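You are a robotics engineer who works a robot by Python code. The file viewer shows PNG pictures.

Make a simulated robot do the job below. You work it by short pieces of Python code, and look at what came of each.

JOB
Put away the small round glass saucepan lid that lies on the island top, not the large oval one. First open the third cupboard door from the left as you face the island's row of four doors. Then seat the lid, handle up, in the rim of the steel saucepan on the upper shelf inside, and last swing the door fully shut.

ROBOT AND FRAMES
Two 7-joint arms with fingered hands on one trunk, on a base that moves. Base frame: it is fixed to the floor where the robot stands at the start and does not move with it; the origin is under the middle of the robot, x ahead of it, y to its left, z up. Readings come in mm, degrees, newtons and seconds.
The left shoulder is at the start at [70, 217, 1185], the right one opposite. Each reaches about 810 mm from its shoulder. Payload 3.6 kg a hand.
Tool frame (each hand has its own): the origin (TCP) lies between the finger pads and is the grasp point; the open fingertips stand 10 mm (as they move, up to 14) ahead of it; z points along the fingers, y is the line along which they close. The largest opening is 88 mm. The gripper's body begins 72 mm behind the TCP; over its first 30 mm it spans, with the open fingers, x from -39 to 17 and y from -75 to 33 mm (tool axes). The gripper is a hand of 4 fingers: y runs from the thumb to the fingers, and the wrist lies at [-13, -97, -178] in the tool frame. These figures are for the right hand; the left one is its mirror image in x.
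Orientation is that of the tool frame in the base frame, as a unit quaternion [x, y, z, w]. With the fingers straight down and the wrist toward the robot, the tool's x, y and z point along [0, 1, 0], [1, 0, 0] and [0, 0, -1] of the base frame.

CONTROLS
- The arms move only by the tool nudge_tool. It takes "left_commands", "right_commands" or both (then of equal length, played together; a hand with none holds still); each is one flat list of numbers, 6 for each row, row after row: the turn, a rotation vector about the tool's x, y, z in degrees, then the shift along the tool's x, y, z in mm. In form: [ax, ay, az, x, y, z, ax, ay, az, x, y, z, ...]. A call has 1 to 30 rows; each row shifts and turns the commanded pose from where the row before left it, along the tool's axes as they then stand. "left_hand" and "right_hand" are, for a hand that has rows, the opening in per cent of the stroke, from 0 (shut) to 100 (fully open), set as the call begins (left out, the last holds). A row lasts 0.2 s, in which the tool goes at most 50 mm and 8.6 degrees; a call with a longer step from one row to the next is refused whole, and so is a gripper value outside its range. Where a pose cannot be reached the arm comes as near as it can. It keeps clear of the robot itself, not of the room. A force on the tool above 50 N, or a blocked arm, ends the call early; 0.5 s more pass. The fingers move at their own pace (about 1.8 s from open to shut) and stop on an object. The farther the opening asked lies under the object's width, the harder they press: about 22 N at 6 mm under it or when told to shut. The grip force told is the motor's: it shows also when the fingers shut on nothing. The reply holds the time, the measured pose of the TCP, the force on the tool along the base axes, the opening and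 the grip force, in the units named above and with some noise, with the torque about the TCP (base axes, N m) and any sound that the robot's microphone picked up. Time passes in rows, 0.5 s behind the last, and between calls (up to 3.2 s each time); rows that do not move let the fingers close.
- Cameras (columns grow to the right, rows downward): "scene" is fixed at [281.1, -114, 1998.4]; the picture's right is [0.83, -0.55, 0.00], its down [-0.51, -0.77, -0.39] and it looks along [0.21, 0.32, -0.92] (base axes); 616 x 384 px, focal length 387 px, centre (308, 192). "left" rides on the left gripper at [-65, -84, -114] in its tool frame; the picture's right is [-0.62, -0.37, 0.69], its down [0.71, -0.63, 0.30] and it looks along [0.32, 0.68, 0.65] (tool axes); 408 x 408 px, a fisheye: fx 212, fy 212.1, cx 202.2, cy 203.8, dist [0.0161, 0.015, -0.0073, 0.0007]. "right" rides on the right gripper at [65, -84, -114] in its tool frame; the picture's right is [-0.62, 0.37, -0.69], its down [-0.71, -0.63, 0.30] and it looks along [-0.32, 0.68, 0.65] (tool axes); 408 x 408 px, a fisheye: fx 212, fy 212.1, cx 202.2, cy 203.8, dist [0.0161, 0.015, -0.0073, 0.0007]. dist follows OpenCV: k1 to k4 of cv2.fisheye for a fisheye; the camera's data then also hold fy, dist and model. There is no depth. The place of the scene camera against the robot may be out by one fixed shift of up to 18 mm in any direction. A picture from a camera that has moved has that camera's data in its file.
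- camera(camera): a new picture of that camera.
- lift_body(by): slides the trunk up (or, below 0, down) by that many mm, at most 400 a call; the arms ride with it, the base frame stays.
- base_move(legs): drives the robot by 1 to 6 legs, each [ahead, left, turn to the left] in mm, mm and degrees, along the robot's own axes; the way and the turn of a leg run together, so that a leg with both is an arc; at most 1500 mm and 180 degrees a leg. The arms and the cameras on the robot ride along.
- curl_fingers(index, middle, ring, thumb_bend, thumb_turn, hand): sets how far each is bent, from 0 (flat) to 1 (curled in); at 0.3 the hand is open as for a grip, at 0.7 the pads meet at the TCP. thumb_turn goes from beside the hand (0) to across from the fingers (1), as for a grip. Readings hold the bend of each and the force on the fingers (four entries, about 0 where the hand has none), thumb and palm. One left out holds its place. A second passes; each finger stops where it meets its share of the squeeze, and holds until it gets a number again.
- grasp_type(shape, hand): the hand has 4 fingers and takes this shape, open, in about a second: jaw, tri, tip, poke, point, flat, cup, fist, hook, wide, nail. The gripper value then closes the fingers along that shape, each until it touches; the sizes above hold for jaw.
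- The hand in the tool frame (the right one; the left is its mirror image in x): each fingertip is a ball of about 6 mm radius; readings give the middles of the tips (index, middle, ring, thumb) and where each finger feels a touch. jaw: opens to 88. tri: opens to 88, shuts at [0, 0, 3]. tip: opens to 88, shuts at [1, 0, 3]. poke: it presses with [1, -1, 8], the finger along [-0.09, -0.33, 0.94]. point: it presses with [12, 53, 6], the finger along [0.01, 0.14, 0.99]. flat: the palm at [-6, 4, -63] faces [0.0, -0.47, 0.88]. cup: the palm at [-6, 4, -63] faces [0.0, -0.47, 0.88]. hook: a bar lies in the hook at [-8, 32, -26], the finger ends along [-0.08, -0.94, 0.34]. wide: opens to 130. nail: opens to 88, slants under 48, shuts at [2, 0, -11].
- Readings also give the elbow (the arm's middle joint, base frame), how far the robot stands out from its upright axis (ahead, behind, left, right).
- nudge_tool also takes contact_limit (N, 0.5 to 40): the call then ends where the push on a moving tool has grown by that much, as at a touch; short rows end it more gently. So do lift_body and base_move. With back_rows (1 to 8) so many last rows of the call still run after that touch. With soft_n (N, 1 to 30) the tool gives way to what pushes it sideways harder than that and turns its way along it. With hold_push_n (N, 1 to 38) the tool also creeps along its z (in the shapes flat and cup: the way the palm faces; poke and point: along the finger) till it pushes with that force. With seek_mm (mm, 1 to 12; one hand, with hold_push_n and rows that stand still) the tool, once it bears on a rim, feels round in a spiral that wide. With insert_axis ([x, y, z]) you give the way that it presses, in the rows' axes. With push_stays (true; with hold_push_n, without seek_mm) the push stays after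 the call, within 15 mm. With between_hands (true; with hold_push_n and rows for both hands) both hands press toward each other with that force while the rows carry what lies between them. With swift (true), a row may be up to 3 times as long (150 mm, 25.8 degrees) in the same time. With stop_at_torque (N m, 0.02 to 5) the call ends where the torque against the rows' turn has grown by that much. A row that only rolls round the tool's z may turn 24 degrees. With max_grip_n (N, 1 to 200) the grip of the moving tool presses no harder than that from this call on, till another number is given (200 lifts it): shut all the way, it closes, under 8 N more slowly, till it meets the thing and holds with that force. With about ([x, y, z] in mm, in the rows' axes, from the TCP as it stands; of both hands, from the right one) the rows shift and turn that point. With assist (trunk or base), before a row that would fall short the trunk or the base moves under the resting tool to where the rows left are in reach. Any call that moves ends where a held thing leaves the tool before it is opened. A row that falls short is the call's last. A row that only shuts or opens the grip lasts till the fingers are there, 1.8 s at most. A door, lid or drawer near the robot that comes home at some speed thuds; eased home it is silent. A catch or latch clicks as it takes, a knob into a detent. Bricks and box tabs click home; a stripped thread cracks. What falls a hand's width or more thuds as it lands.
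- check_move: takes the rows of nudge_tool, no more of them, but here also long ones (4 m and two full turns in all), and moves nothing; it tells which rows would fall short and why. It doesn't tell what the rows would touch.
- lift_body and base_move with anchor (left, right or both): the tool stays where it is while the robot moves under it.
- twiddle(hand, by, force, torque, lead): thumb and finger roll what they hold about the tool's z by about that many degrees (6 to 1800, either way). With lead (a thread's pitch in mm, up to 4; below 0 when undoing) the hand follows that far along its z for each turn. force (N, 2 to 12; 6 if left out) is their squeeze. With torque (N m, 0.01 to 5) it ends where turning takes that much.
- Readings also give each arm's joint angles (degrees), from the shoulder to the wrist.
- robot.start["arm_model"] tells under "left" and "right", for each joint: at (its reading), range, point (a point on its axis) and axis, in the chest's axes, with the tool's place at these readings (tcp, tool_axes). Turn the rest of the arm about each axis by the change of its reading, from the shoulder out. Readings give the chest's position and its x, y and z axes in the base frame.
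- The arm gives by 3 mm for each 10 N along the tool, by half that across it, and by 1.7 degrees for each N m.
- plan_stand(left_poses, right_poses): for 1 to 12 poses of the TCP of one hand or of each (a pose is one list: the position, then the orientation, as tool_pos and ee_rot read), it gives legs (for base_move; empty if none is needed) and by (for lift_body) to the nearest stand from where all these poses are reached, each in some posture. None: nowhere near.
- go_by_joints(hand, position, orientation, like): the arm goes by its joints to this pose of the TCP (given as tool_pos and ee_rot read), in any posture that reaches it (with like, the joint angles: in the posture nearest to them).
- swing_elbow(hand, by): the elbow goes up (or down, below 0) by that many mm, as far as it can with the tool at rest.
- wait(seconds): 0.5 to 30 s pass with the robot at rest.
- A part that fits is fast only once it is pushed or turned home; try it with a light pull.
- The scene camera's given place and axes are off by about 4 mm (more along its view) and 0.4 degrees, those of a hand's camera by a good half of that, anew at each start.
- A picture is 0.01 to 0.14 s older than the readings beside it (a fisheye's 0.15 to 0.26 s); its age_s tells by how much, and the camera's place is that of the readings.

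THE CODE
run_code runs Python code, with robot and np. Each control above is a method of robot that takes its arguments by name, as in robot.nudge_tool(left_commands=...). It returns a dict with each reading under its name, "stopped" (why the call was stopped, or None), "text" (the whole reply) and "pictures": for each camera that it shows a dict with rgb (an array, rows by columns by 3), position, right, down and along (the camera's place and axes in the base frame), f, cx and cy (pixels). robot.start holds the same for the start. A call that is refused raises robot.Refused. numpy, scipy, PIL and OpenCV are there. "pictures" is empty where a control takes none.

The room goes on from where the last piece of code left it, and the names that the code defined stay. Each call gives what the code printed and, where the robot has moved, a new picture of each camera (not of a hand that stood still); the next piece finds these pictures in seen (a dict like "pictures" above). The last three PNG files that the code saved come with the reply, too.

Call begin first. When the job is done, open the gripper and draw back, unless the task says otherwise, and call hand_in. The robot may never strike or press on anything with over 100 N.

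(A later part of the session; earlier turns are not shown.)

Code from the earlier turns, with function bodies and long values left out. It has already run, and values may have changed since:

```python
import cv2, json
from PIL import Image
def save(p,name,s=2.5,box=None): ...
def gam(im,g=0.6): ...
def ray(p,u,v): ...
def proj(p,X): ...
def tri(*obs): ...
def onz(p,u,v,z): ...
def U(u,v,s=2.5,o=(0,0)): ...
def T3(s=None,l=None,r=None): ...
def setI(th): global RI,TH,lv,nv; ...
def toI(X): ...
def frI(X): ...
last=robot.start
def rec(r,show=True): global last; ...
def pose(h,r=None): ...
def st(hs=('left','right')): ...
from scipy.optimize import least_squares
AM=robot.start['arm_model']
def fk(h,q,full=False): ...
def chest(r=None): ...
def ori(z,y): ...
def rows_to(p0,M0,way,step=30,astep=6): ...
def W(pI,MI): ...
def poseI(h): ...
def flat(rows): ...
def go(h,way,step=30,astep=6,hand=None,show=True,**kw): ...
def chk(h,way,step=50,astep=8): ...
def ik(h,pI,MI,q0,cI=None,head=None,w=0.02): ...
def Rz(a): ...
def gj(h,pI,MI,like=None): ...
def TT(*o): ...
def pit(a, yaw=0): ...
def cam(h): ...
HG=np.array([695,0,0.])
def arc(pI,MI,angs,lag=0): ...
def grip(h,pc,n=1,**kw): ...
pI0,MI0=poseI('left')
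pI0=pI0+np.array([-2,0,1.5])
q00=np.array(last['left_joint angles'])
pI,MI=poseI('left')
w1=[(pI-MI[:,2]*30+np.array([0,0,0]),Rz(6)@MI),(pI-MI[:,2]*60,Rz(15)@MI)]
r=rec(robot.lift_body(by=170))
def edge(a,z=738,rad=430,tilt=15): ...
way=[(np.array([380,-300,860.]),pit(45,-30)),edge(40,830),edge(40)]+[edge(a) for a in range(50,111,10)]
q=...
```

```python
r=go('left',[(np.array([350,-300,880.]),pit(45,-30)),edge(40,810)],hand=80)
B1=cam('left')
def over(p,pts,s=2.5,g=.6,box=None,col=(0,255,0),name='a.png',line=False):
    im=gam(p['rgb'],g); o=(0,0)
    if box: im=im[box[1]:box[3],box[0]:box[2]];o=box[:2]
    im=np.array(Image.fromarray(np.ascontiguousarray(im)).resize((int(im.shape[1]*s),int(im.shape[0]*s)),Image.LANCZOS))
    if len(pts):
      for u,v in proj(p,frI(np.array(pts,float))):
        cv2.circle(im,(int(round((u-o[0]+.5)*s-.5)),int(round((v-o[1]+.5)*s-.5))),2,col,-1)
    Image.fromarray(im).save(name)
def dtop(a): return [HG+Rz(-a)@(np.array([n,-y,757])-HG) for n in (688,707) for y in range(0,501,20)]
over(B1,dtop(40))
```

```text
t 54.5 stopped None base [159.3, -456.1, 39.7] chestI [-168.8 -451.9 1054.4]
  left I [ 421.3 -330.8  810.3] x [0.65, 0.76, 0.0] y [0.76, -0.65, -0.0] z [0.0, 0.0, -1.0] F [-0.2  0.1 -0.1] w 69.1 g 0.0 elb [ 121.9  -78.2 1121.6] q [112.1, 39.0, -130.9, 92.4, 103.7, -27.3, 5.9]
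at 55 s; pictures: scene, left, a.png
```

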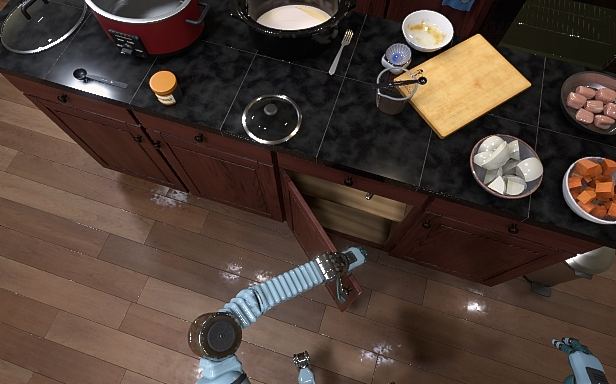

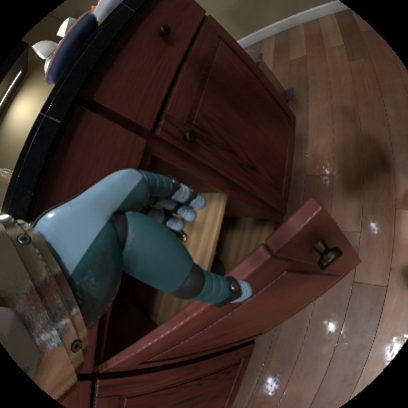

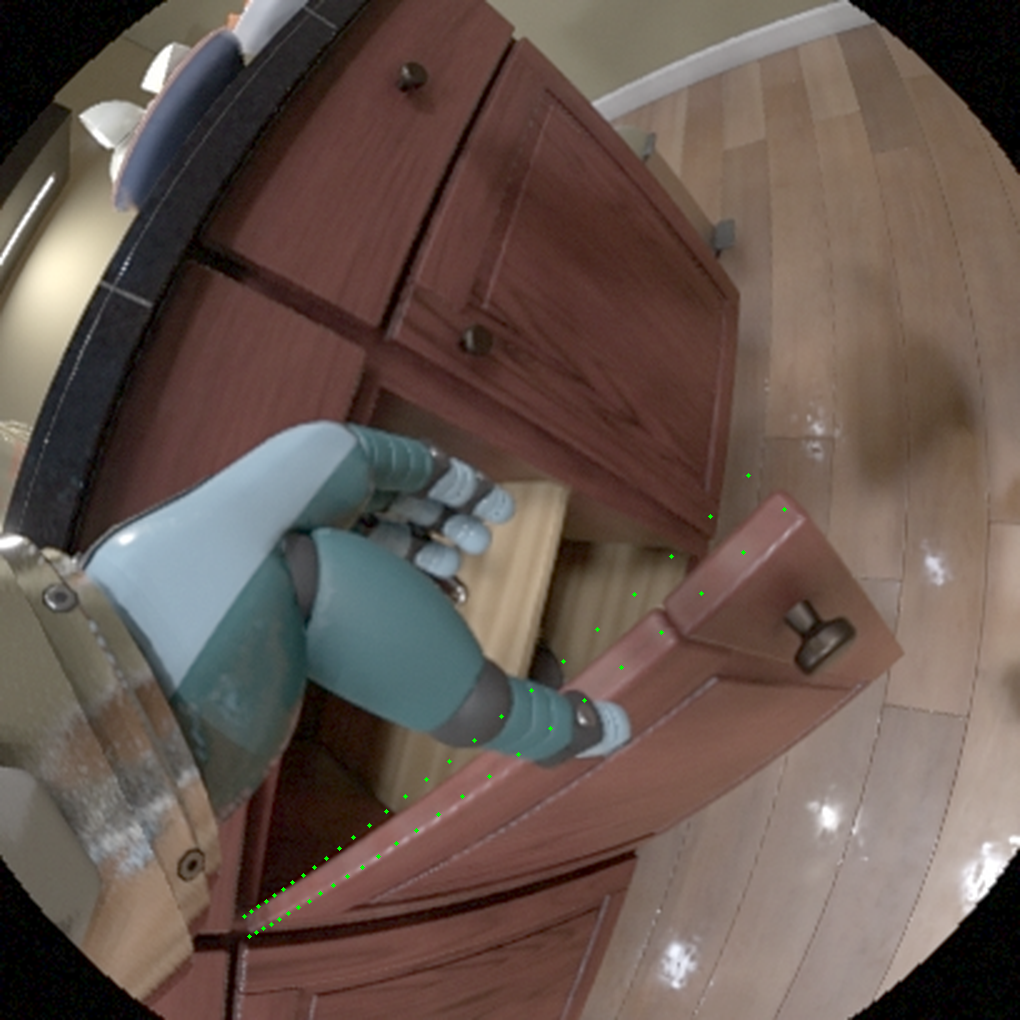

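```python
r=go('left',[edge(41,790)],step=15)
r=go('left',[edge(41,738)],step=10,contact_limit=6)
r=grip('left',0,2,max_grip_n=12)
if 8<r['left_gripper_width']<30:
    r=go('left',[edge(a) for a in np.arange(43,61,2)],step=20); print(r['left_moment'])
    if not r['stopped'] and np.linalg.norm(r['left_wrist_force'])<12:
        r=go('left',[edge(a) for a in np.arange(61,82,2)],step=20); print(r['left_moment'])
```

```text
t 55.8 stopped None base [159.4, -456.1, 39.7] chestI [-170.1 -451.  1054.9]
  left I [ 415.8 -327.5  792. ] x [0.65, 0.76, -0.0] y [0.76, -0.65, -0.01] z [-0.01, 0.0, -1.0] F [-1.3  0.4  0. ] w 69.1 g 0.1 elb [ 118.5  -71.3 1110. ] q [108.3, 40.7, -129.0, 92.7, 100.1, -26.7, 6.2]
t 58.3 stopped None base [159.4, -456.1, 39.7] chestI [-170.3 -452.5 1052.5]
  left I [ 415.8 -327.   737.6] x [0.65, 0.76, -0.0] y [0.76, -0.65, 0.0] z [0.0, -0.0, -1.0] F [-0.9  0.3 -0.3] w 69.1 g 0.0 elb [ 128.5  -72.  1063.1] q [97.1, 41.1, -123.3, 89.2, 90.8, -24.7, 8.6]
t 61.2 stopped None base [159.4, -456.1, 39.7] chestI [-170.2 -452.4 1052.5]
  left I [ 415.9 -327.1  737.9] x [0.65, 0.76, -0.0] y [0.76, -0.65, 0.0] z [0.0, -0.0, -1.0] F [-0.6 -0.1  0.6] w 12.0 g 11.8 elb [ 128.5  -72.  1063.1] q [97.1, 41.2, -123.2, 89.2, 90.9, -24.8, 8.5]
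[[-5.0, 9.7, 2.8], [8.5, 10.1, 4.1], [23.0, 10.2, 1.5], [-0.6, -16.2, 2.7]] [4.4, 4.1, 2.7, 0.1, 11.1, 0.1] [0.02, -0.03, -0.07]
t 63.6 stopped None base [159.4, -456.1, 39.7] chestI [-170.2 -452.7 1052.5]
  left I [ 326.4 -223.3  737.3] x [0.86, 0.51, 0.0] y [0.51, -0.86, 0.0] z [0.0, -0.0, -1.0] F [-2.5 -1.7 -0.1] w 10.8 g 11.8 elb [  27.4   10.1 1044.5] q [91.6, 68.5, -115.1, 102.5, 110.8, -34.9, -41.1]
[0.01, -0.01, -0.14]
t 66.4 stopped None base [159.4, -456.1, 39.7] chestI [-169.  -452.  1057.8]
  left I [269.3 -70.6 737.5] x [0.99, 0.16, -0.0] y [0.16, -0.99, -0.0] z [-0.01, 0.0, -1.0] F [-6.9 -1.9 -0.3] w 10.7 g 12.2 elb [ -31.3   35.7 1041.5] q [84.4, 81.4, -107.6, 88.1, 130.5, -62.5, -91.9]
[-0.04, 0.01, -0.1]
at 66 s; pictures: scene, left
```

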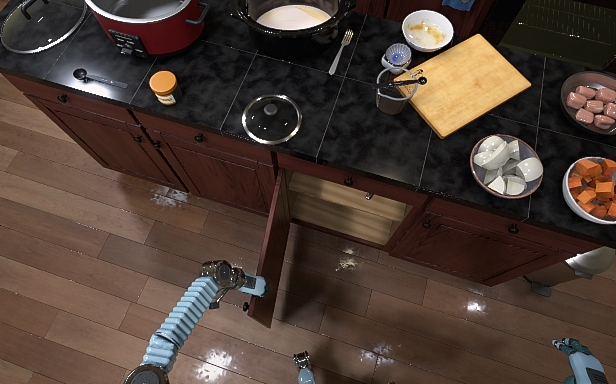

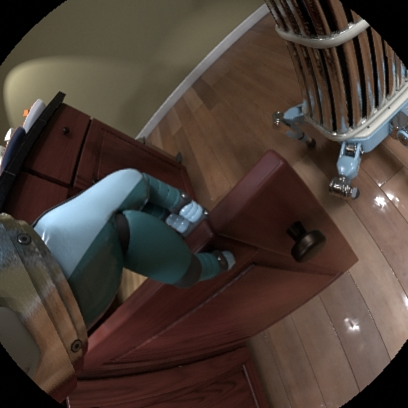

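```python
HG=np.array([689,0,0.])
pI,MI=poseI('left'); pI=pI+np.array([-2.5,0,0])
r=go('left',arc(pI,MI,np.arange(1,19.1,1.5)),step=20,contact_limit=7); print(r['left_moment'])
print([l for l in r['text'].split('\n') if not l.startswith(('left_','right_'))])
```

```text
t 72.9 stopped stopped in row 13 (left hand): the force on the tool changed by as much as was asked; the commanded pose now lies on the row's line, as far along as the tool got base [159.4, -456.1, 39.7] chestI [-169.1 -452.  1058.2]
  left I [268.6  65.7 737.9] x [0.99, -0.17, 0.0] y [-0.17, -0.99, 0.0] z [0.0, -0.0, -1.0] F [-0.6 -1.1  0.7] w 10.7 g 12.1 elb [  31.2    9.6 1027.2] q [80.1, 67.2, -107.7, 45.2, 136.8, -91.3, -129.8]
[-0.01, 0.03, -0.12]
['clock: 72.9', "left joints allow a turn about the tool's z of: [50.0, -90.0]", 'trunk travel left (down, up): [-548.0, 392.0]', 'robot x, y, heading: [159.4, -456.1, 39.7]', 'stands out: [517.0, 320.0, 674.0, 549.0]', 'chest position: [158.6, -455.8, 1058.2]', 'chest axes: [[0.7718, 0.6359, 0.0], [-0.6359, 0.7718, 0.0003], [0.0002, -0.0002, 1.0]]', "stopped in row 13 (left hand): the force on the tool changed by as much as was asked; the commanded pose now lies on the row's line, as far along as the tool got"]
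at 73 s; pictures: scene, left
```

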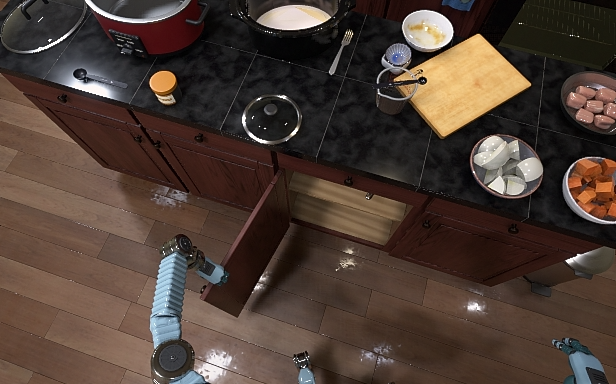

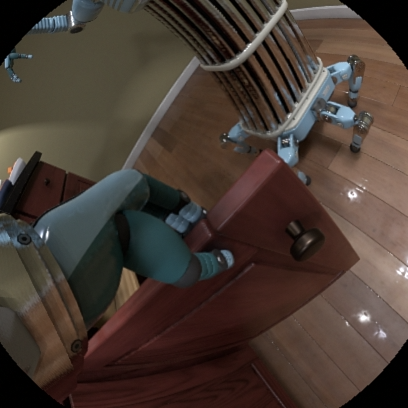

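```python
EDGE_OPEN=poseI('left')
r=grip('left',70,2)
pI,MI=poseI('left')
r=go('left',[(pI+np.array([0,0,90]),MI)],step=20)
way=[(np.array([330,-120,850.]),pit(90,-60)),(np.array([430,-250,800.]),pit(90,-20)),(np.array([520,-250,680.]),pit(75,0))]
chk('left',way)
```

```text
t 74.9 stopped None base [159.4, -456.1, 39.7] chestI [-169.1 -451.7 1058.2]
  left I [268.1  68.  739.2] x [0.99, -0.16, -0.0] y [-0.16, -0.99, -0.01] z [-0.0, 0.01, -1.0] F [-0.4  0.   0.9] w 61.0 g 0.1 elb [  29.2   10.6 1028.8] q [80.6, 67.7, -107.8, 46.1, 136.3, -90.9, -128.8]
[[-4.5, 37.4, 3.1], [8.6, 36.2, 3.4], [23.1, 36.4, 0.3], [0.4, -37.0, 2.8]] [0.0, 0.0, 0.0, 0.1, 0.0, 0.1] [0.02, 0.0, 0.04]
t 76.3 stopped None base [159.4, -456.1, 39.7] chestI [-169.2 -451.8 1058.2]
  left I [267.3  66.3 828.3] x [0.99, -0.16, -0.0] y [-0.16, -0.99, -0.01] z [-0.0, 0.01, -1.0] F [-0.1  1.3 -0.6] w 61.0 g 0.1 elb [   7.4   22.7 1053. ] q [91.2, 74.2, -102.2, 54.6, 128.4, -99.7, -119.0]
every row is in reach
left fingertips at the last pose, as now bent (base frame): [[592.0, 160.0, 689.0], [582.0, 170.0, 689.0], [573.0, 181.0, 692.0], [533.0, 118.0, 670.0]]
at 76 s; pictures: scene, left
```

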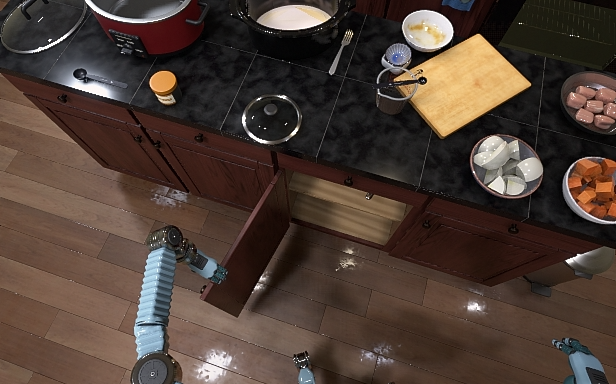

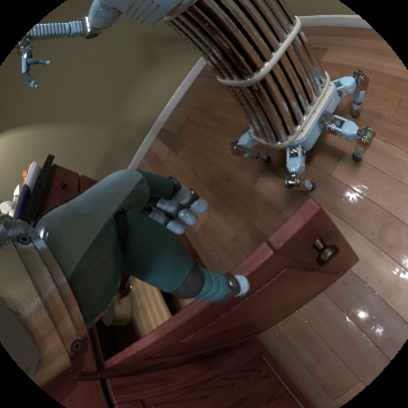

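```python
r=go('left',[(np.array([330,-120,850.]),pit(90,-60)),(np.array([430,-230,830.]),pit(80,-20)),(np.array([540,-220,800.]),pit(60,0))])
r=rec(robot.lift_body(by=-170))
C1=cam('left'); over(C1,[],g=.5)
```

```text
t 80.6 stopped None base [159.3, -456.1, 39.7] chestI [-168.8 -452.  1059.7]
  left I [ 541.1 -219.   801.7] x [-0.0, 1.0, -0.01] y [0.87, 0.0, 0.5] z [0.5, -0.0, -0.87] F [0.6 0.1 0.7] w 61.0 g 0.0 elb [  99.3  -45.3 1005.6] q [75.4, 48.1, -94.9, 82.3, 8.5, -34.3, 86.8]
t 83.1 stopped None base [159.4, -456.1, 39.7] chestI [-168.6 -452.2  888.9]
  left I [ 539.6 -218.4  635.2] x [-0.0, 1.0, -0.01] y [0.87, 0.0, 0.5] z [0.5, -0.0, -0.87] F [-0.2 -0.1 -0.1] w 61.0 g 0.1 elb [100.8 -48.5 837.2] q [76.2, 48.2, -95.8, 82.5, 8.6, -34.3, 87.2]
  right I [ 268.3 -762.   966.6] x [0.0, 1.0, 0.0] y [1.0, -0.0, -0.0] z [-0.0, 0.0, -1.0] F [ 0.6 -0.4  0.2] w 87.4 g 0.1 elb [ -10.3 -926.7  922.7] q [100.5, 74.4, -53.9, 111.7, -92.5, 102.2, -145.1]
at 84 s; pictures: scene, right, left, a.png
```

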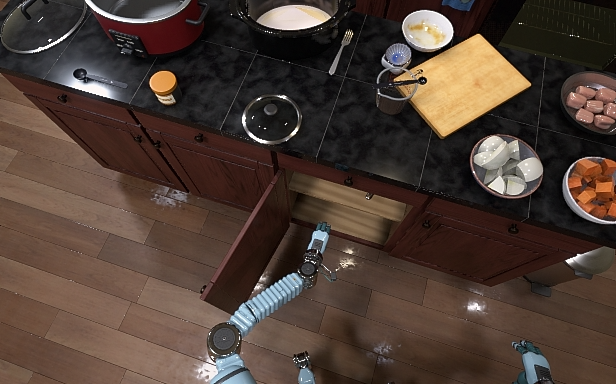

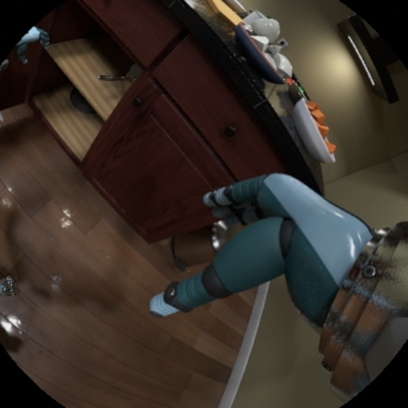

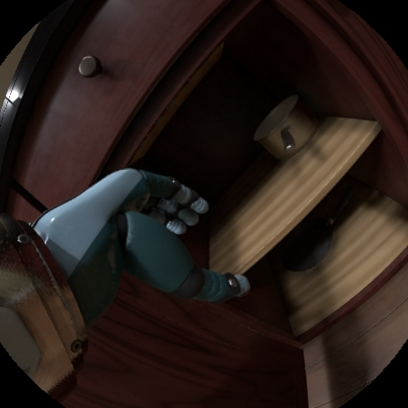

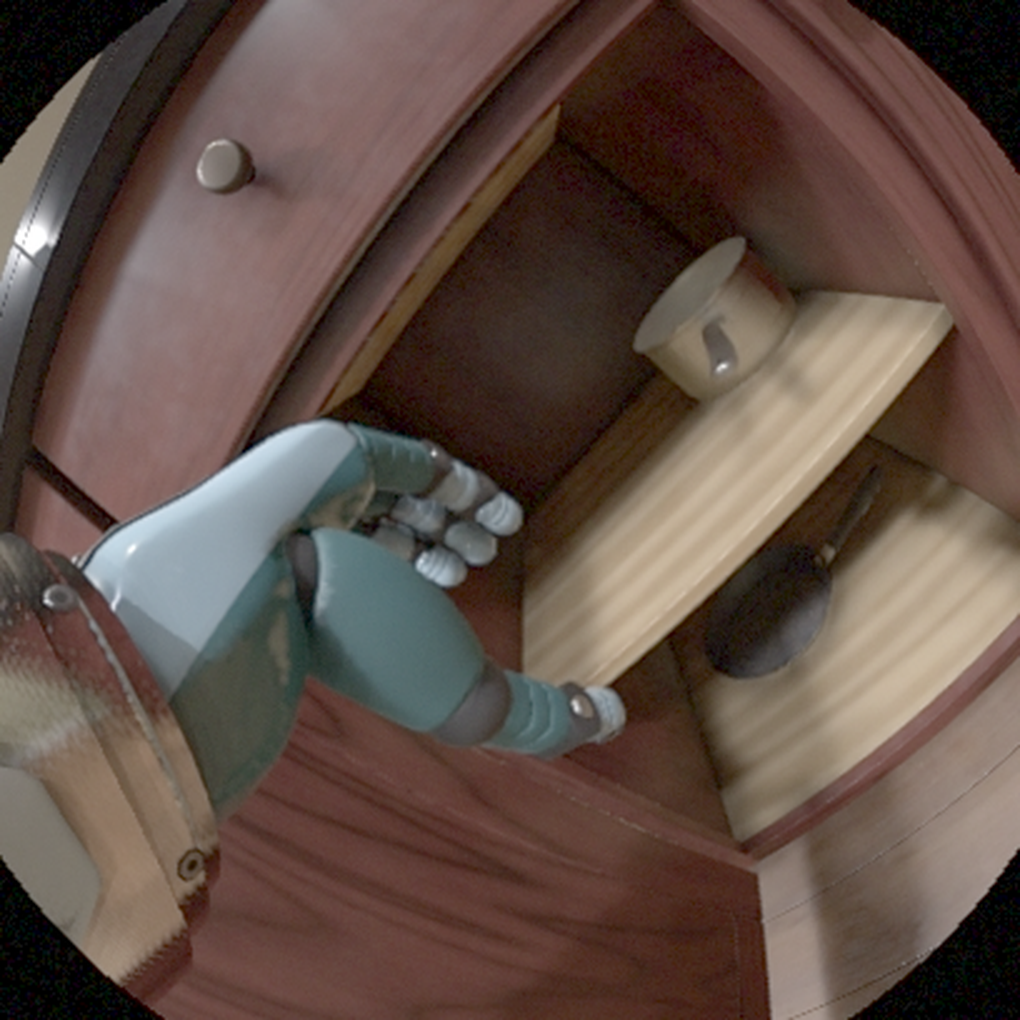

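```python
def rect(p,target,f=500,Wd=900,Ht=700,up=(0,0,1)):
    a=frI(target)-p['position'];a/=np.linalg.norm(a); u=frI(up); rr=np.cross(a,u);rr/=np.linalg.norm(rr);dd=np.cross(a,rr)
    v={'position':np.array(p['position']),'right':rr,'down':dd,'along':a,'f':f,'cx':Wd/2,'cy':Ht/2}
    X,Y=np.meshgrid(np.arange(Wd),np.arange(Ht))
    D=a+((X-Wd/2)/f)[...,None]*rr+((Y-Ht/2)/f)[...,None]*dd
    uv=proj(p,p['position']+D.reshape(-1,3)*100).reshape(Ht,Wd,2).astype(np.float32)
    v['rgb']=cv2.remap(np.ascontiguousarray(p['rgb']),uv[...,0],uv[...,1],cv2.INTER_CUBIC)
    return v
def camavg(h,n=4):
    robot.wait(seconds=0.5)
    ps=[robot.camera(camera=h)['pictures'][h] for i in range(n)]
    p=dict(ps[0]); p['rgb']=np.mean([q['rgb'].astype(float) for q in ps],0).round().astype(np.uint8)
    for k in ('position','right','down','along'): p[k]=np.mean([q[k] for q in ps],0)
    for k in ('right','down','along'): p[k]=p[k]/np.linalg.norm(p[k])
    return p
C1=camavg('left')
r=go('left',[(np.array([560,-110,630.]),pit(62,-5))]); C2=camavg('left')
r=go('left',[(np.array([545,-360,630.]),pit(62,0))]); C3=camavg('left')
V=[rect(c,[950,-300,540]) for c in (C1,C2,C3)]
for v,nm in zip(V,'abc'): over(v,[],s=1,g=.5,name=nm+'.png')
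```

```text
t 85.3 stopped None base [159.4, -456.2, 39.7] chestI [-168.  -452.3  888.8]
  left I [ 561.9 -109.2  628.8] x [0.09, 1.0, 0.01] y [0.88, -0.08, 0.47] z [0.47, -0.04, -0.88] F [-0.6  0.6  0.2] w 61.0 g 0.1 elb [ 96.  -38.7 858.4] q [83.5, 51.2, -107.4, 65.6, 27.1, -8.9, 71.9]
t 88.0 stopped None base [159.3, -456.1, 39.7] chestI [-168.1 -452.   888.5]
  left I [ 545.8 -361.5  630. ] x [-0.0, 1.0, -0.0] y [0.88, 0.01, 0.47] z [0.47, -0.0, -0.88] F [-0.4 -0.5 -0.2] w 61.0 g 0.0 elb [ 151.4 -130.3  824.7] q [76.3, 28.3, -95.1, 75.8, 12.1, -47.6, 86.7]
at 88 s; pictures: scene, left, a.png, b.png, c.png
```

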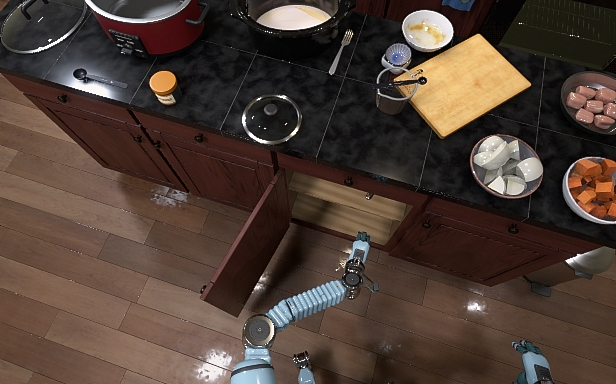

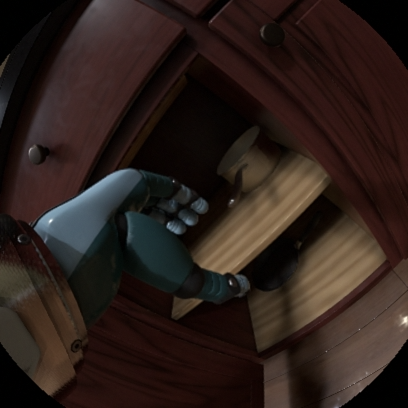

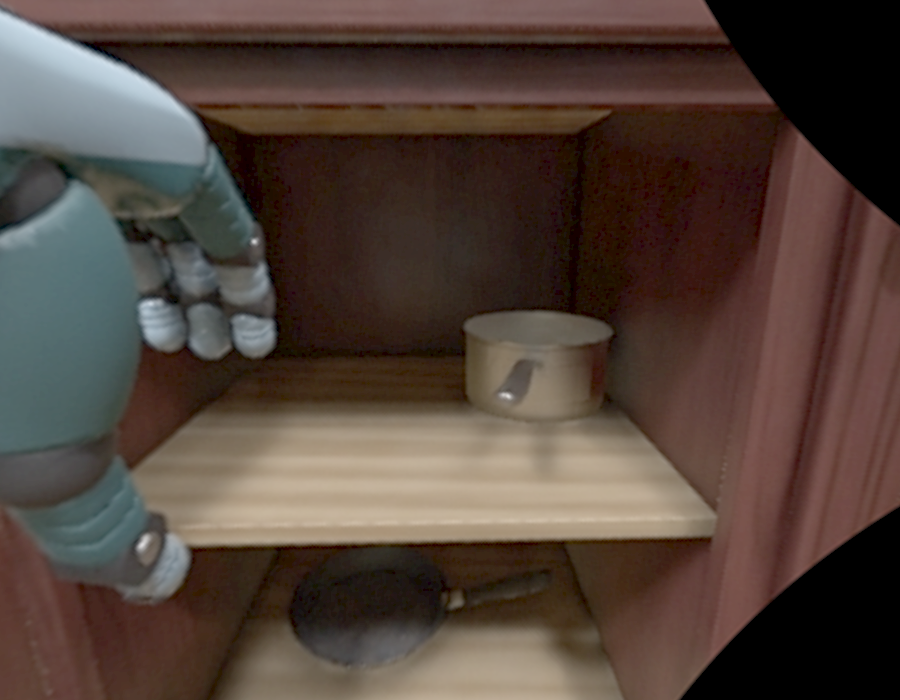

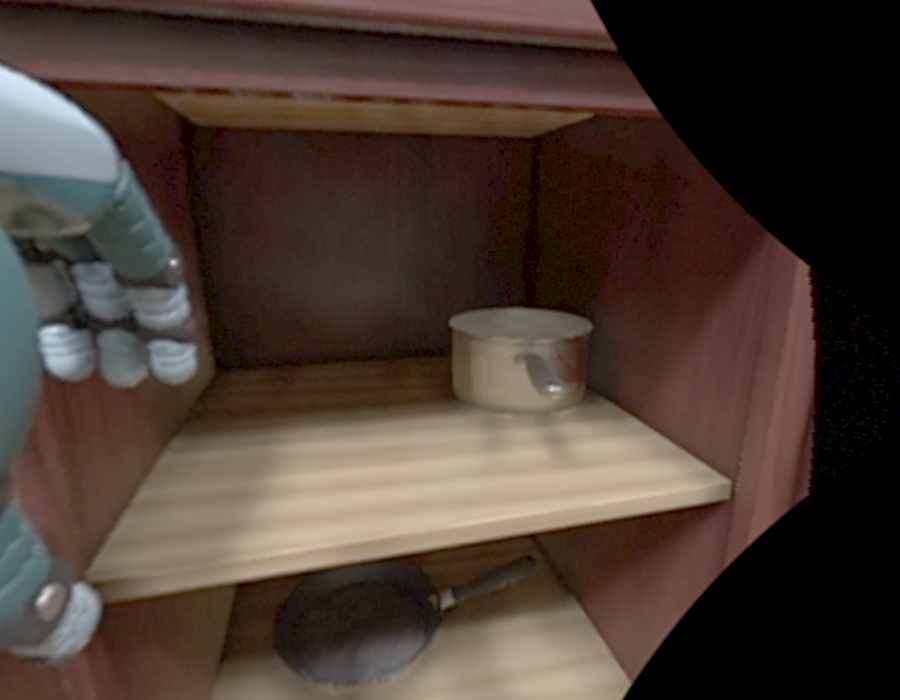

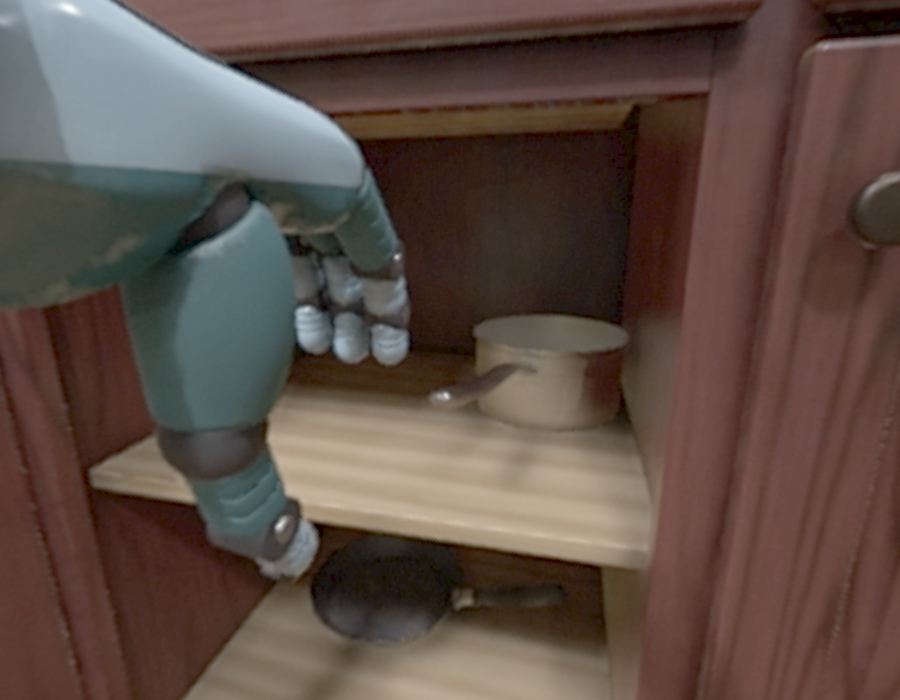

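```python
def TV(*o):
    X,e=tri(*[(p,*x) for p,x in o]); return toI(X),e
a,b,c=V
print('pan centre',TV((a,(538,329)),(b,(521,324)),(c,(551,334))))
print('handle tip',TV((a,(508,398)),(b,(554,389)),(c,(440,398))))
print('handle root',TV((a,(527,366)),(b,(531,359)),(c,(518,369))))
print('shelf FR',TV((a,(715,517)),(b,(730,483)),(c,(648,548))))
print('shelf FL',TV((b,(85,582)),(c,(91,471))))
print('back R top',TV((a,(578,135)),(b,(533,137)),(c,(622,129))))
def onn(p,u,v,n):
    o,d=ray(p,u,v);o=toI(o);d=toI(d);return o+d*(n-o[0])/d[0]
for p,q in ((a,(450,106)),(a,(780,110)),(b,(400,101)),(c,(703,95)),(c,(660,500)),(c,(50,320)),(a,(450,45))): print(q,onn(p,*q,707))
def fitcirc(obs,x0):
    rays=[(toI(ray(p,*q)[0]),toI(ray(p,*q)[1])) for p,qs in obs for q in qs]
    pics=[p for p,qs in obs for q in qs]; qs_=[q for p,qs in obs for q in qs]
    t=np.linspace(0,2*np.pi,1440)
    def f(x):
        pts=frI(np.stack([x[0]+x[3]*np.cos(t),x[1]+x[3]*np.sin(t),x[2]+0*t],1))
        out=[];cache={}
        for p,q in zip(pics,qs_):
            if id(p) not in cache: cache[id(p)]=proj(p,pts)
            uv=cache[id(p)]; dd=np.linalg.norm(uv-q,axis=1); i=dd.argmin(); tg=uv[(i+1)%1439]-uv[i-1]; tg/=np.linalg.norm(tg)
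            out.append(tg[0]*(q[1]-uv[i,1])-tg[1]*(q[0]-uv[i,0]))
        return out
    s=least_squares(f,x0,diff_step=1e-4);return s.x,np.round(s.fun,1)
print(fitcirc([(a,[(463,327),(613,332),(538,310),(538,347)]),(b,[(448,322),(593,326),(520,307),(520,340)]),(c,[(473,330),(628,338),(550,314),(550,354)])],[1000,-390,550,88]))
```

```text
pan centre (array([1010.1, -409.8,  550.2]), [1.2, 0.7, 0.5])
handle tip (array([ 764.5, -336.5,  554.6]), [2.0, 1.4, 0.8])
handle root (array([ 911.2, -380.4,  534.2]), [1.6, 0.5, 1.1])
shelf FR (array([ 735.4, -490.5,  468.1]), [2.9, 1.8, 1.8])
shelf FL (array([748.4,  -6.5, 460.2]), [0.4, 0.4])
back R top (array([1164.1, -483.6,  794.2]), [3.3, 1.7, 1.8])
(450, 106) [ 707.  -292.7  744.7]
(780, 110) [ 707.  -474.9  743.7]
(400, 101) [ 707.  -210.3  742.9]
(703, 95) [ 707.  -482.9  745.5]
(660, 500) [ 707.  -486.7  523.9]
(50, 320) [707.  -50.6 613.1]
(450, 45) [ 707.  -292.7  773.9]
(array([1008.1, -406.5,  553.7,   90.5]), array([-1. ,  0.9,  1.8,  2.3,  0.4, -0.7,  1.9,  0.5, -0.6, -1.3,  2.4,  2. ]))
at 88 s; pictures: none, as the robot has not moved
```

```python
wR=[(np.array([80,-850,700.]),pit(90,-20))]
chk('right',wR)
wL=[(np.array([400,-250,800.]),pit(85,0))]
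chk('left',wL)
```

```text
right hand would fall short: row 4, 5, 6, 7 (row 4: joint 4 at its end (1 is at the shoulder); short by 13.0 mm and 1.0 degrees; the last pose is in reach with the trunk moved by -200.0 mm; with assist the robot looks for a place from which the rows are in reach)
right fingertips at the last pose, as now bent (base frame): [[648.0, -579.0, 699.0], [654.0, -592.0, 698.0], [658.0, -605.0, 701.0], [557.0, -618.0, 700.0]]
every row is in reach
left fingertips at the last pose, as now bent (base frame): [[498.0, 83.0, 800.0], [488.0, 93.0, 800.0], [480.0, 105.0, 803.0], [438.0, 40.0, 794.0]]
at 88 s; pictures: scene
```

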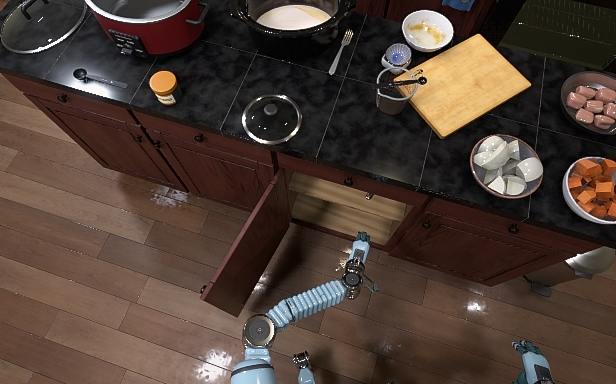

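```python
wR=[(np.array([220,-930,900.]),pit(90,-25)),(np.array([60,-1060,850.]),pit(90,-55))]
t=robot.check_move(right_commands=flat(rows_to(*pose('right'),[W(*w) for w in wR])))['text'];print(t)
if t.startswith('every'): r=go('right',wR)
r=go('left',wL)
r=rec(robot.lift_body(by=380))
print(r['stands out'])
```

```text
every row is in reach
right fingertips at the last pose, as now bent (base frame): [[771.0, -783.0, 849.0], [768.0, -797.0, 848.0], [764.0, -810.0, 851.0], [674.0, -762.0, 850.0]]
t 92.0 stopped None base [159.4, -456.1, 39.7] chestI [-167.9 -452.   882.5]
  right I [   58.9 -1059.5   851. ] x [0.82, 0.58, 0.0] y [0.58, -0.82, 0.0] z [0.0, -0.0, -1.0] F [ 0.6 -0.6 -0.6] w 87.4 g 0.2 elb [-274.9 -885.3  875.1] q [96.1, 134.1, -65.6, 117.8, -102.4, 87.4, -145.2]
t 94.4 stopped None base [159.4, -456.1, 39.7] chestI [-168.3 -452.3  883. ]
  left I [ 399.9 -249.6  800. ] x [-0.0, 1.0, -0.0] y [1.0, 0.0, 0.09] z [0.09, -0.0, -1.0] F [ 0.4 -0.3  0.8] w 61.0 g 0.0 elb [ 62.1 -10.5 911.5] q [100.7, 60.3, -88.0, 109.7, 66.1, -72.1, 53.3]
t 99.8 stopped None base [159.4, -456.1, 39.7] chestI [-168.6 -451.9 1259.8]
  left I [ 399.8 -249.  1179.7] x [-0.0, 1.0, -0.0] y [1.0, 0.0, 0.09] z [0.09, -0.0, -1.0] F [-0.6  0.8 -1.1] w 61.0 g 0.0 elb [  63.9   -7.3 1293.8] q [101.6, 60.2, -88.4, 109.6, 66.6, -72.2, 53.2]
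  right I [   60.4 -1059.6  1230.9] x [0.82, 0.58, -0.0] y [0.58, -0.82, -0.0] z [-0.0, -0.0, -1.0] F [-0.1 -0.8  0.1] w 87.4 g 0.1 elb [-276.  -889.3 1255. ] q [95.9, 133.7, -65.1, 117.5, -102.4, 88.0, -145.3]
[625.0, 320.0, 509.0, 672.0]
at 100 s; pictures: scene, right, left
```

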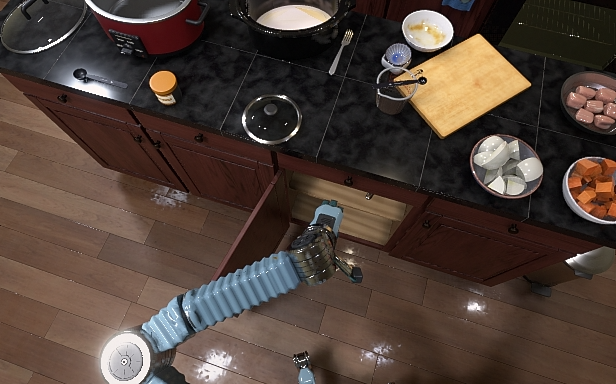

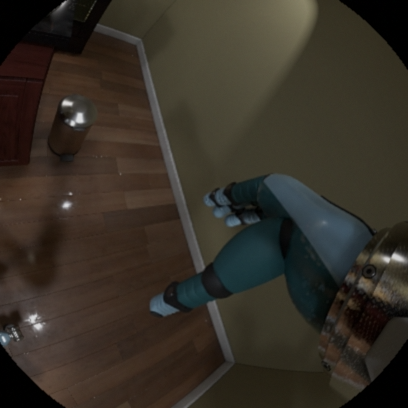

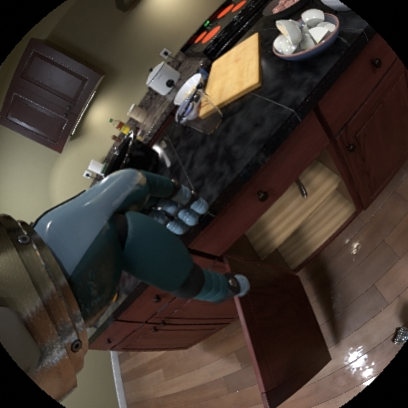

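```python
r=rec(robot.base_move(legs=[[290,-25,0]]))
r=go('left',[(np.array([720,40,1130.]),pit(85,10))],hand=100); D1=camavg('left')
over(rect(D1,[747,25,1000],f=700),[],s=1,name='a.png')
```

```text
t 104.6 stopped None base [396.6, -291.9, 39.4] chestI [ 122.  -479.6 1259.7]
  left I [ 689.4 -277.5 1180.1] x [0.0, 1.0, -0.0] y [1.0, -0.0, 0.09] z [0.09, -0.0, -1.0] F [0.2 0.4 0.2] w 61.0 g 0.1 elb [ 351.7  -33.8 1293.8] q [101.6, 60.2, -88.4, 109.6, 66.6, -72.2, 53.2]
  right I [  348.3 -1087.6  1228.9] x [0.82, 0.58, -0.0] y [0.58, -0.82, -0.0] z [-0.0, -0.0, -1.0] F [0.1 0.8 0.8] w 87.4 g 0.1 elb [  13.8 -914.5 1253.6] q [95.8, 133.7, -65.0, 117.5, -102.4, 88.0, -145.2]
t 107.3 stopped None base [396.8, -291.8, 39.4] chestI [ 121.4 -477.7 1263.3]
  left I [ 719.4   41.6 1130.2] x [-0.17, 0.98, 0.0] y [0.98, 0.17, 0.09] z [0.09, 0.02, -1.0] F [-0.3  0.1 -0.1] w 86.9 g 0.0 elb [ 288.9    2.3 1268.8] q [90.2, 76.5, -84.0, 75.6, 80.9, -54.5, 11.2]
at 108 s; pictures: scene, right, left, a.png
```

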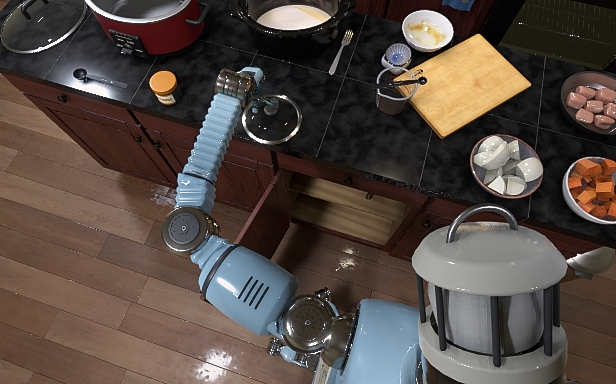

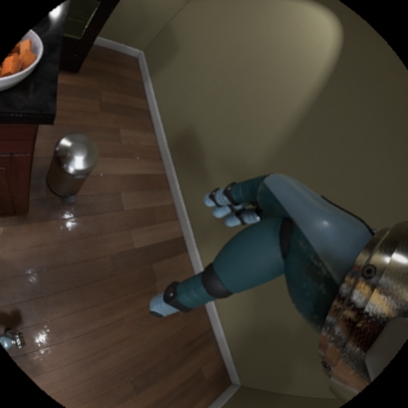

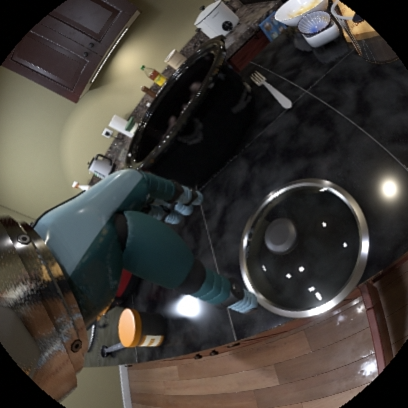

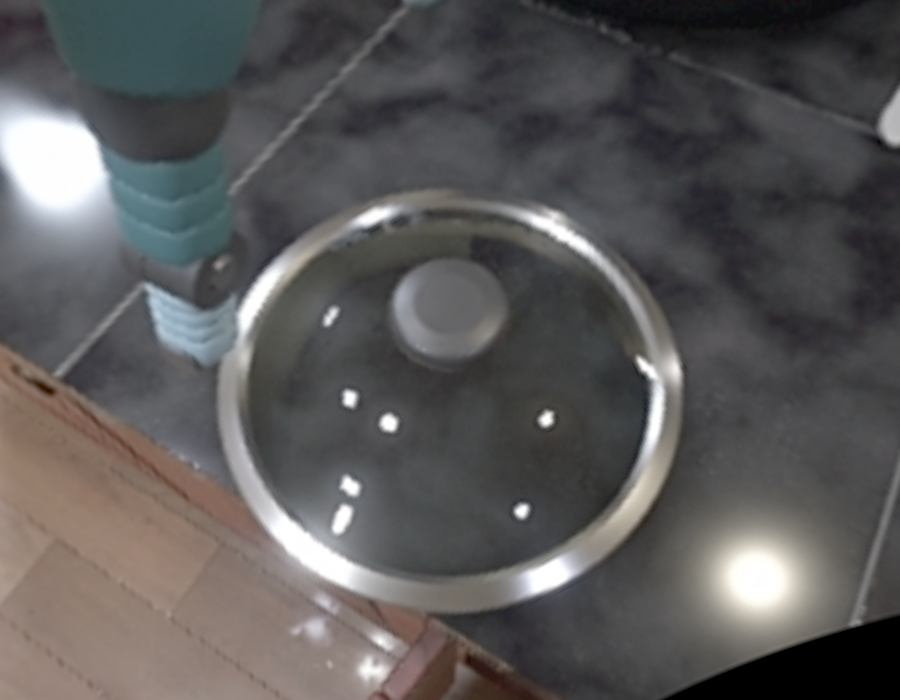

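```python
r=go('left',[(np.array([760,-60,1120.]),pit(90,40))]); D2=camavg('left')
r=go('left',[(np.array([640,60,1110.]),pit(70,10)),(np.array([640,110,1030.]),pit(48,0))]); D3=camavg('left')
LV=[rect(D1,[747,25,1000],f=700),rect(D2,[747,25,1000],f=700),rect(D3,[747,25,1000],f=1000)]
over(LV[1],[],s=1,name='a.png');over(LV[2],[],s=1,name='b.png')
```

```text
t 109.5 stopped None base [396.7, -291.8, 39.4] chestI [ 120.2 -477.6 1269. ]
  left I [ 758.7  -60.4 1119.1] x [-0.65, 0.76, 0.0] y [0.76, 0.65, 0.0] z [0.0, 0.0, -1.0] F [-0.3 -0.1 -0.4] w 86.9 g 0.1 elb [ 360.7  -43.2 1276.3] q [92.1, 58.5, -88.6, 76.4, 58.1, -74.5, 62.0]
t 114.4 stopped None base [396.8, -291.7, 39.4] chestI [ 121.1 -478.  1236.9]
  left I [ 640.2  109.  1028.2] x [0.01, 1.0, -0.01] y [0.75, -0.0, 0.67] z [0.67, -0.01, -0.75] F [ 0.1  0.3 -1.1] w 86.9 g 0.0 elb [ 156.7   -1.4 1148.8] q [142.1, 112.9, -146.1, 84.4, 149.7, -18.1, -79.7]
at 115 s; pictures: scene, left, a.png, b.png
```

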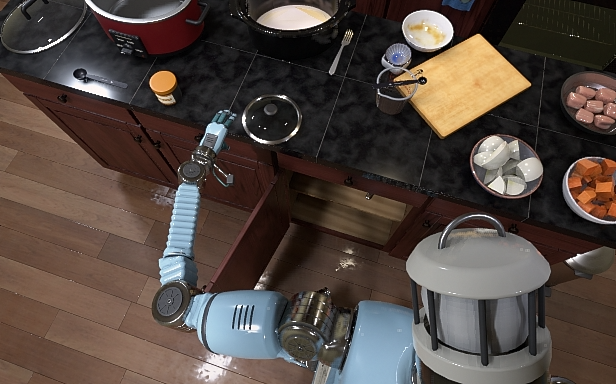

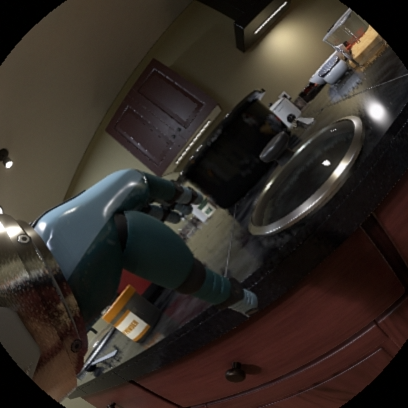

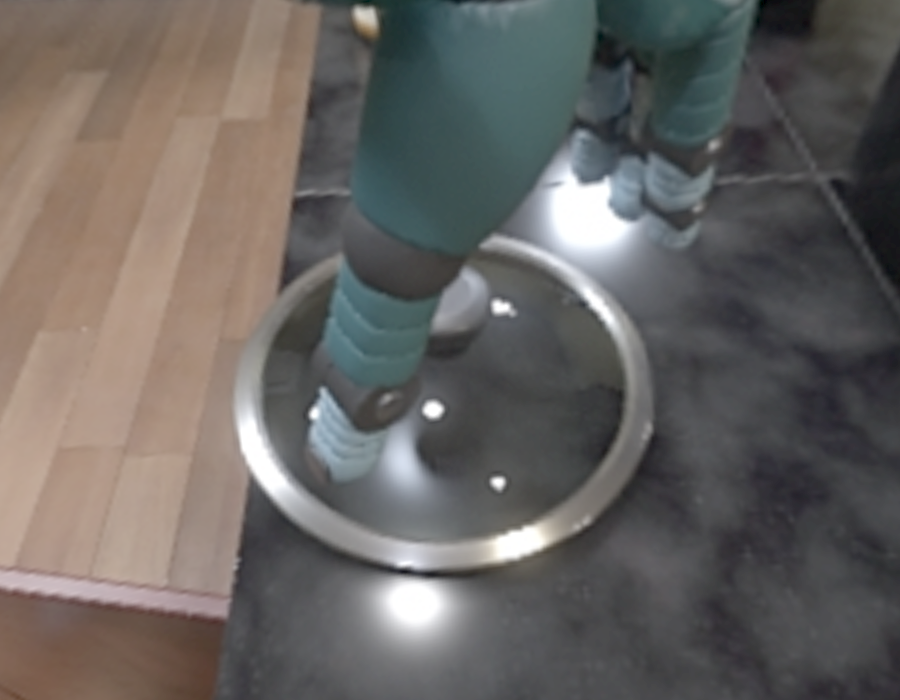

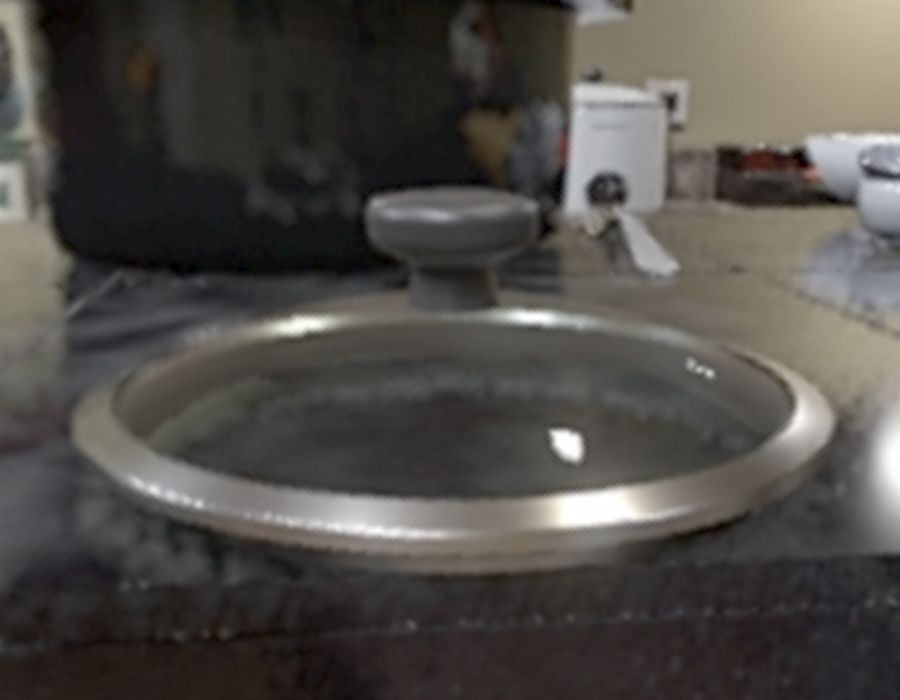

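```python
a,b,c=LV
x,e=fitcirc([(a,[(218,400),(683,385),(445,189),(450,612),(285,555),(635,525),(280,250),(620,265)]),(b,[(234,400),(654,410),(445,572),(600,275),(300,525),(600,520)]),(c,[(72,432),(835,420),(450,553),(200,520),(700,520)])],[747,25,985,90]);print('rim',x,e)
LID=x
x,e=fitcirc([(a,[(391,308),(508,310),(450,258),(450,361)]),(c,[(363,218),(539,216)])],[747,25,1030,20]);print('knob',x,e)
for q in [(451,203),(451,187),(365,218),(451,266),(409,272),(409,303),(497,303),(451,310)]:
    print(q,onn(c,*q,LID[0]))
print('skirt front',onn(c,451,574,LID[0]-80),onn(c,451,553,LID[0]-89),onn(c,451,497,LID[0]-79))
print('tile',TV((a,(58,378)),(b,(296,196))))
```

```text
rim [745.1  24.1 988.9  91. ] [-1.7  1.   0.3  0.3  3.6 -2.1  4.  -6.1  0.5 -2.2  2.7  6.4  1.7  3.9 -3.  -2.   3.  -1.  -4. ]
knob [ 745.8   24.7 1033.5   20.7] [-3.2 -1.9 -1.2 -0.2  2.7  2. ]
(451, 203) [ 745.1   24.9 1036.9]
(451, 187) [ 745.1   24.9 1040.7]
(365, 218) [ 745.1   45.6 1033.5]
(451, 266) [ 745.1   24.9 1021.6]
(409, 272) [ 745.1   35.2 1020.2]
(409, 303) [ 745.1   35.3 1012.6]
(497, 303) [ 745.1   13.5 1012.2]
(451, 310) [ 745.1   24.9 1010.6]
skirt front [665.1  32.6 979.4] [656.1  33.5 987.6] [666.1  32.5 993.5]
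tile (array([665.3, 165.5, 974.8]), [0.1, 0.1])
at 115 s; pictures: none, as the robot has not moved
```

```python
a,b,c=V
def onl(p,u,v,l):
    o,d=ray(p,u,v);o=toI(o);d=toI(d);return o+d*(l-o[1])/d[1]
print(onl(a,612,110,-483),onl(a,578,135,-483),onl(b,595,115,-483),TV((a,(249,135)),(b,(197,126))))
def optC(b,yaw): 
    b=np.radians(b); return Rz(yaw)@ori([np.cos(b),0,-np.sin(b)],[0,-1,0])
print(optC(25,0))
rng=np.random.default_rng(0)
def sols(pI,MI,cI,n=14,head=0):
    out=[];rg=np.array(AM['left']['range'])
    for i in range(n):
        q0=np.array([rng.uniform(20,120),rng.uniform(10,80),rng.uniform(-120,0),70,rng.uniform(-160,160),rng.uniform(-80,80),rng.uniform(-170,170)])
        q,e,pts=ik('left',pI,MI,q0,cI=cI,head=head)
        if e<1: out.append((q,pts[3],pts[5]))
    return sorted(out,key=lambda s:s[1][2])
for nm,pI,MI,cI in (('grasp',[745,24,1031],optC(25,35),[122,-478,1200]),('place',[1008,-407,617],optC(25,10),[260,-478,580]),('lane',[800,-200,570],optC(25,20),[122,-478,580])):
    print(nm)
    for s in sols(pI,MI,cI): print('  ',*s)
```

```text
[1015.5 -483.   798.5] [1150.9 -483.   790.9] [ 992.5 -483.   795.6] (array([1159.9,  -30.2,  790.8]), [0.5, 0.5])
[[ 0.4  0.   0.9]
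 [ 0.  -1.   0. ]
 [ 0.9  0.  -0.4]]
grasp
   [  28.5   14.2   35.7   89.6 -139.5   66.9   63.4] [ 339.  -176.1  978.8] [ 561.7   14.  1117.5]
   [ 24.5  80.5 -30.8  89.6  82.4 -13.8 -75.4] [ 239.9   10.1 1155.4] [ 561.7   13.9 1117.6]
   [ 49.6  83.9 -59.7  89.6  85.3  -9.7 -73.5] [ 243.    12.1 1175.8] [ 561.7   14.1 1117.6]
   [ 52.6  84.1 -63.1  89.6 -94.8   9.4 107. ] [ 243.2   12.2 1177.4] [ 561.7   14.  1117.6]
   [ 59.   84.4 -70.   89.6 -94.2   8.8 107.1] [ 243.8   12.3 1180.4] [ 561.7   14.1 1117.6]
   [ 63.3  84.5 -74.7  89.5  86.4  -8.4 -73.1] [ 244.2   12.4 1182.3] [ 561.7   14.1 1117.6]
   [ 66.5  84.6 -78.2  89.6 -93.6   8.1 107.2] [ 244.5   12.4 1183.6] [ 561.7   14.2 1117.6]
   [ 71.4  84.7 -83.4  89.6  86.3  -7.7 -72.2] [ 244.9   12.5 1185.6] [ 561.7   13.9 1117.6]
   [ 75.5  84.7 -87.9  89.6 -93.2   7.4 107.7] [ 245.2   12.5 1187.3] [ 561.7   14.1 1117.6]
   [ 79.4  84.7 -92.1  89.6  86.3  -7.1 -71.5] [ 245.6   12.5 1188.8] [ 561.7   13.8 1117.6]
   [  90.1   84.5 -103.7   89.6   87.5   -6.2  -71.6] [ 246.6   12.4 1193.2] [ 561.7   14.  1117.6]
   [  90.6   84.5 -104.2   89.6  -92.8    6.2  108.7] [ 246.6   12.4 1193.4] [ 561.7   13.9 1117.5]
   [ 91.2 -11.  104.9  89.6 161.   78.7   4. ] [ 469.6 -286.  1198.4] [ 561.7   14.  1117.6]
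place
   [ 68.4   3.8 -19.3  68.9  34.1 -62.8 -80.1] [ 597.9 -252.1  503.6] [ 837.7 -338.6  703.6]
   [  67.   -20.    12.7   68.9    8.2  -70.4 -101. ] [ 582.9 -349.6  503.7] [ 837.7 -338.6  703.7]
   [ 80.9  21.3 -50.8  68.9  55.9 -49.7 -64.4] [ 596.  -181.   556.2] [ 837.7 -338.6  703.6]
   [ 93.   27.3 -72.3  68.9  68.5 -40.1 -57.2] [ 588.2 -158.3  602.2] [ 837.7 -338.6  703.6]
   [  95.9   28.   -77.2   68.9 -108.7   37.9  124.1] [ 586.  -155.6  612.9] [ 837.7 -338.5  703.6]
   [ 97.6  28.3 -80.   68.9  72.9 -36.6 -55.2] [ 584.7 -154.6  619. ] [ 837.6 -338.6  703.6]
   [ 116.3   26.7 -110.9   68.9  -86.4   22.3  128.2] [ 567.5 -160.5  685.9] [ 837.7 -338.5  703.6]
   [ 130.7   17.6 -137.8   68.9  -42.1    9.5  106.1] [ 549.  -195.7  739.6] [ 837.7 -338.5  703.6]
   [ 132.9   15.  -142.8   68.9  -21.1    7.9   89.6] [ 545.3 -206.   748.3] [ 837.7 -338.5  703.5]
lane
   [ 46.9  32.3  -9.1  96.   47.4 -65.8 -77.4] [ 384.5 -116.5  439.2] [ 620.4 -162.2  656.6]
   [ 54.5  49.5 -28.3  96.   58.5 -53.2 -66.4] [362.1 -59.  490.4] [ 620.4 -162.3  656.6]
   [  54.7   49.7  -28.7   96.  -121.4   53.   113.8] [361.7 -58.3 491.3] [ 620.4 -162.2  656.6]
   [  58.5   53.6  -35.1   96.  -118.8   49.6  116.3] [356.4 -47.8 507.4] [ 620.4 -162.1  656.6]
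   [ 70.4  60.3 -52.3  96.   66.2 -42.3 -58.7] [346.2 -31.4 543.9] [ 620.4 -162.3  656.6]
   [  78.7   62.8  -63.2   96.  -111.3   38.6  123.7] [341.4 -26.1 563.5] [ 620.4 -162.1  656.6]
   [ 82.8  63.6 -68.4  96.   69.7 -36.9 -55.3] [339.5 -24.5 572.1] [ 620.4 -162.2  656.6]
   [100.4  65.1 -90.4  95.9  73.7 -30.5 -51.5] [332.9 -21.7 605.7] [ 620.4 -162.2  656.6]
   [108.1  64.8 -99.9  96.   75.3 -27.8 -49.9] [330.4 -22.2 620. ] [ 620.4 -162.2  656.6]
   [ 112.4   64.4 -105.1   96.    76.2  -26.2  -49. ] [329.2 -23.  628.1] [ 620.4 -162.2  656.6]
   [ 112.8   64.4 -105.6   96.    76.3  -26.   -48.9] [329.  -23.1 628.9] [ 620.4 -162.1  656.6]
at 115 s; pictures: none, as the robot has not moved
```

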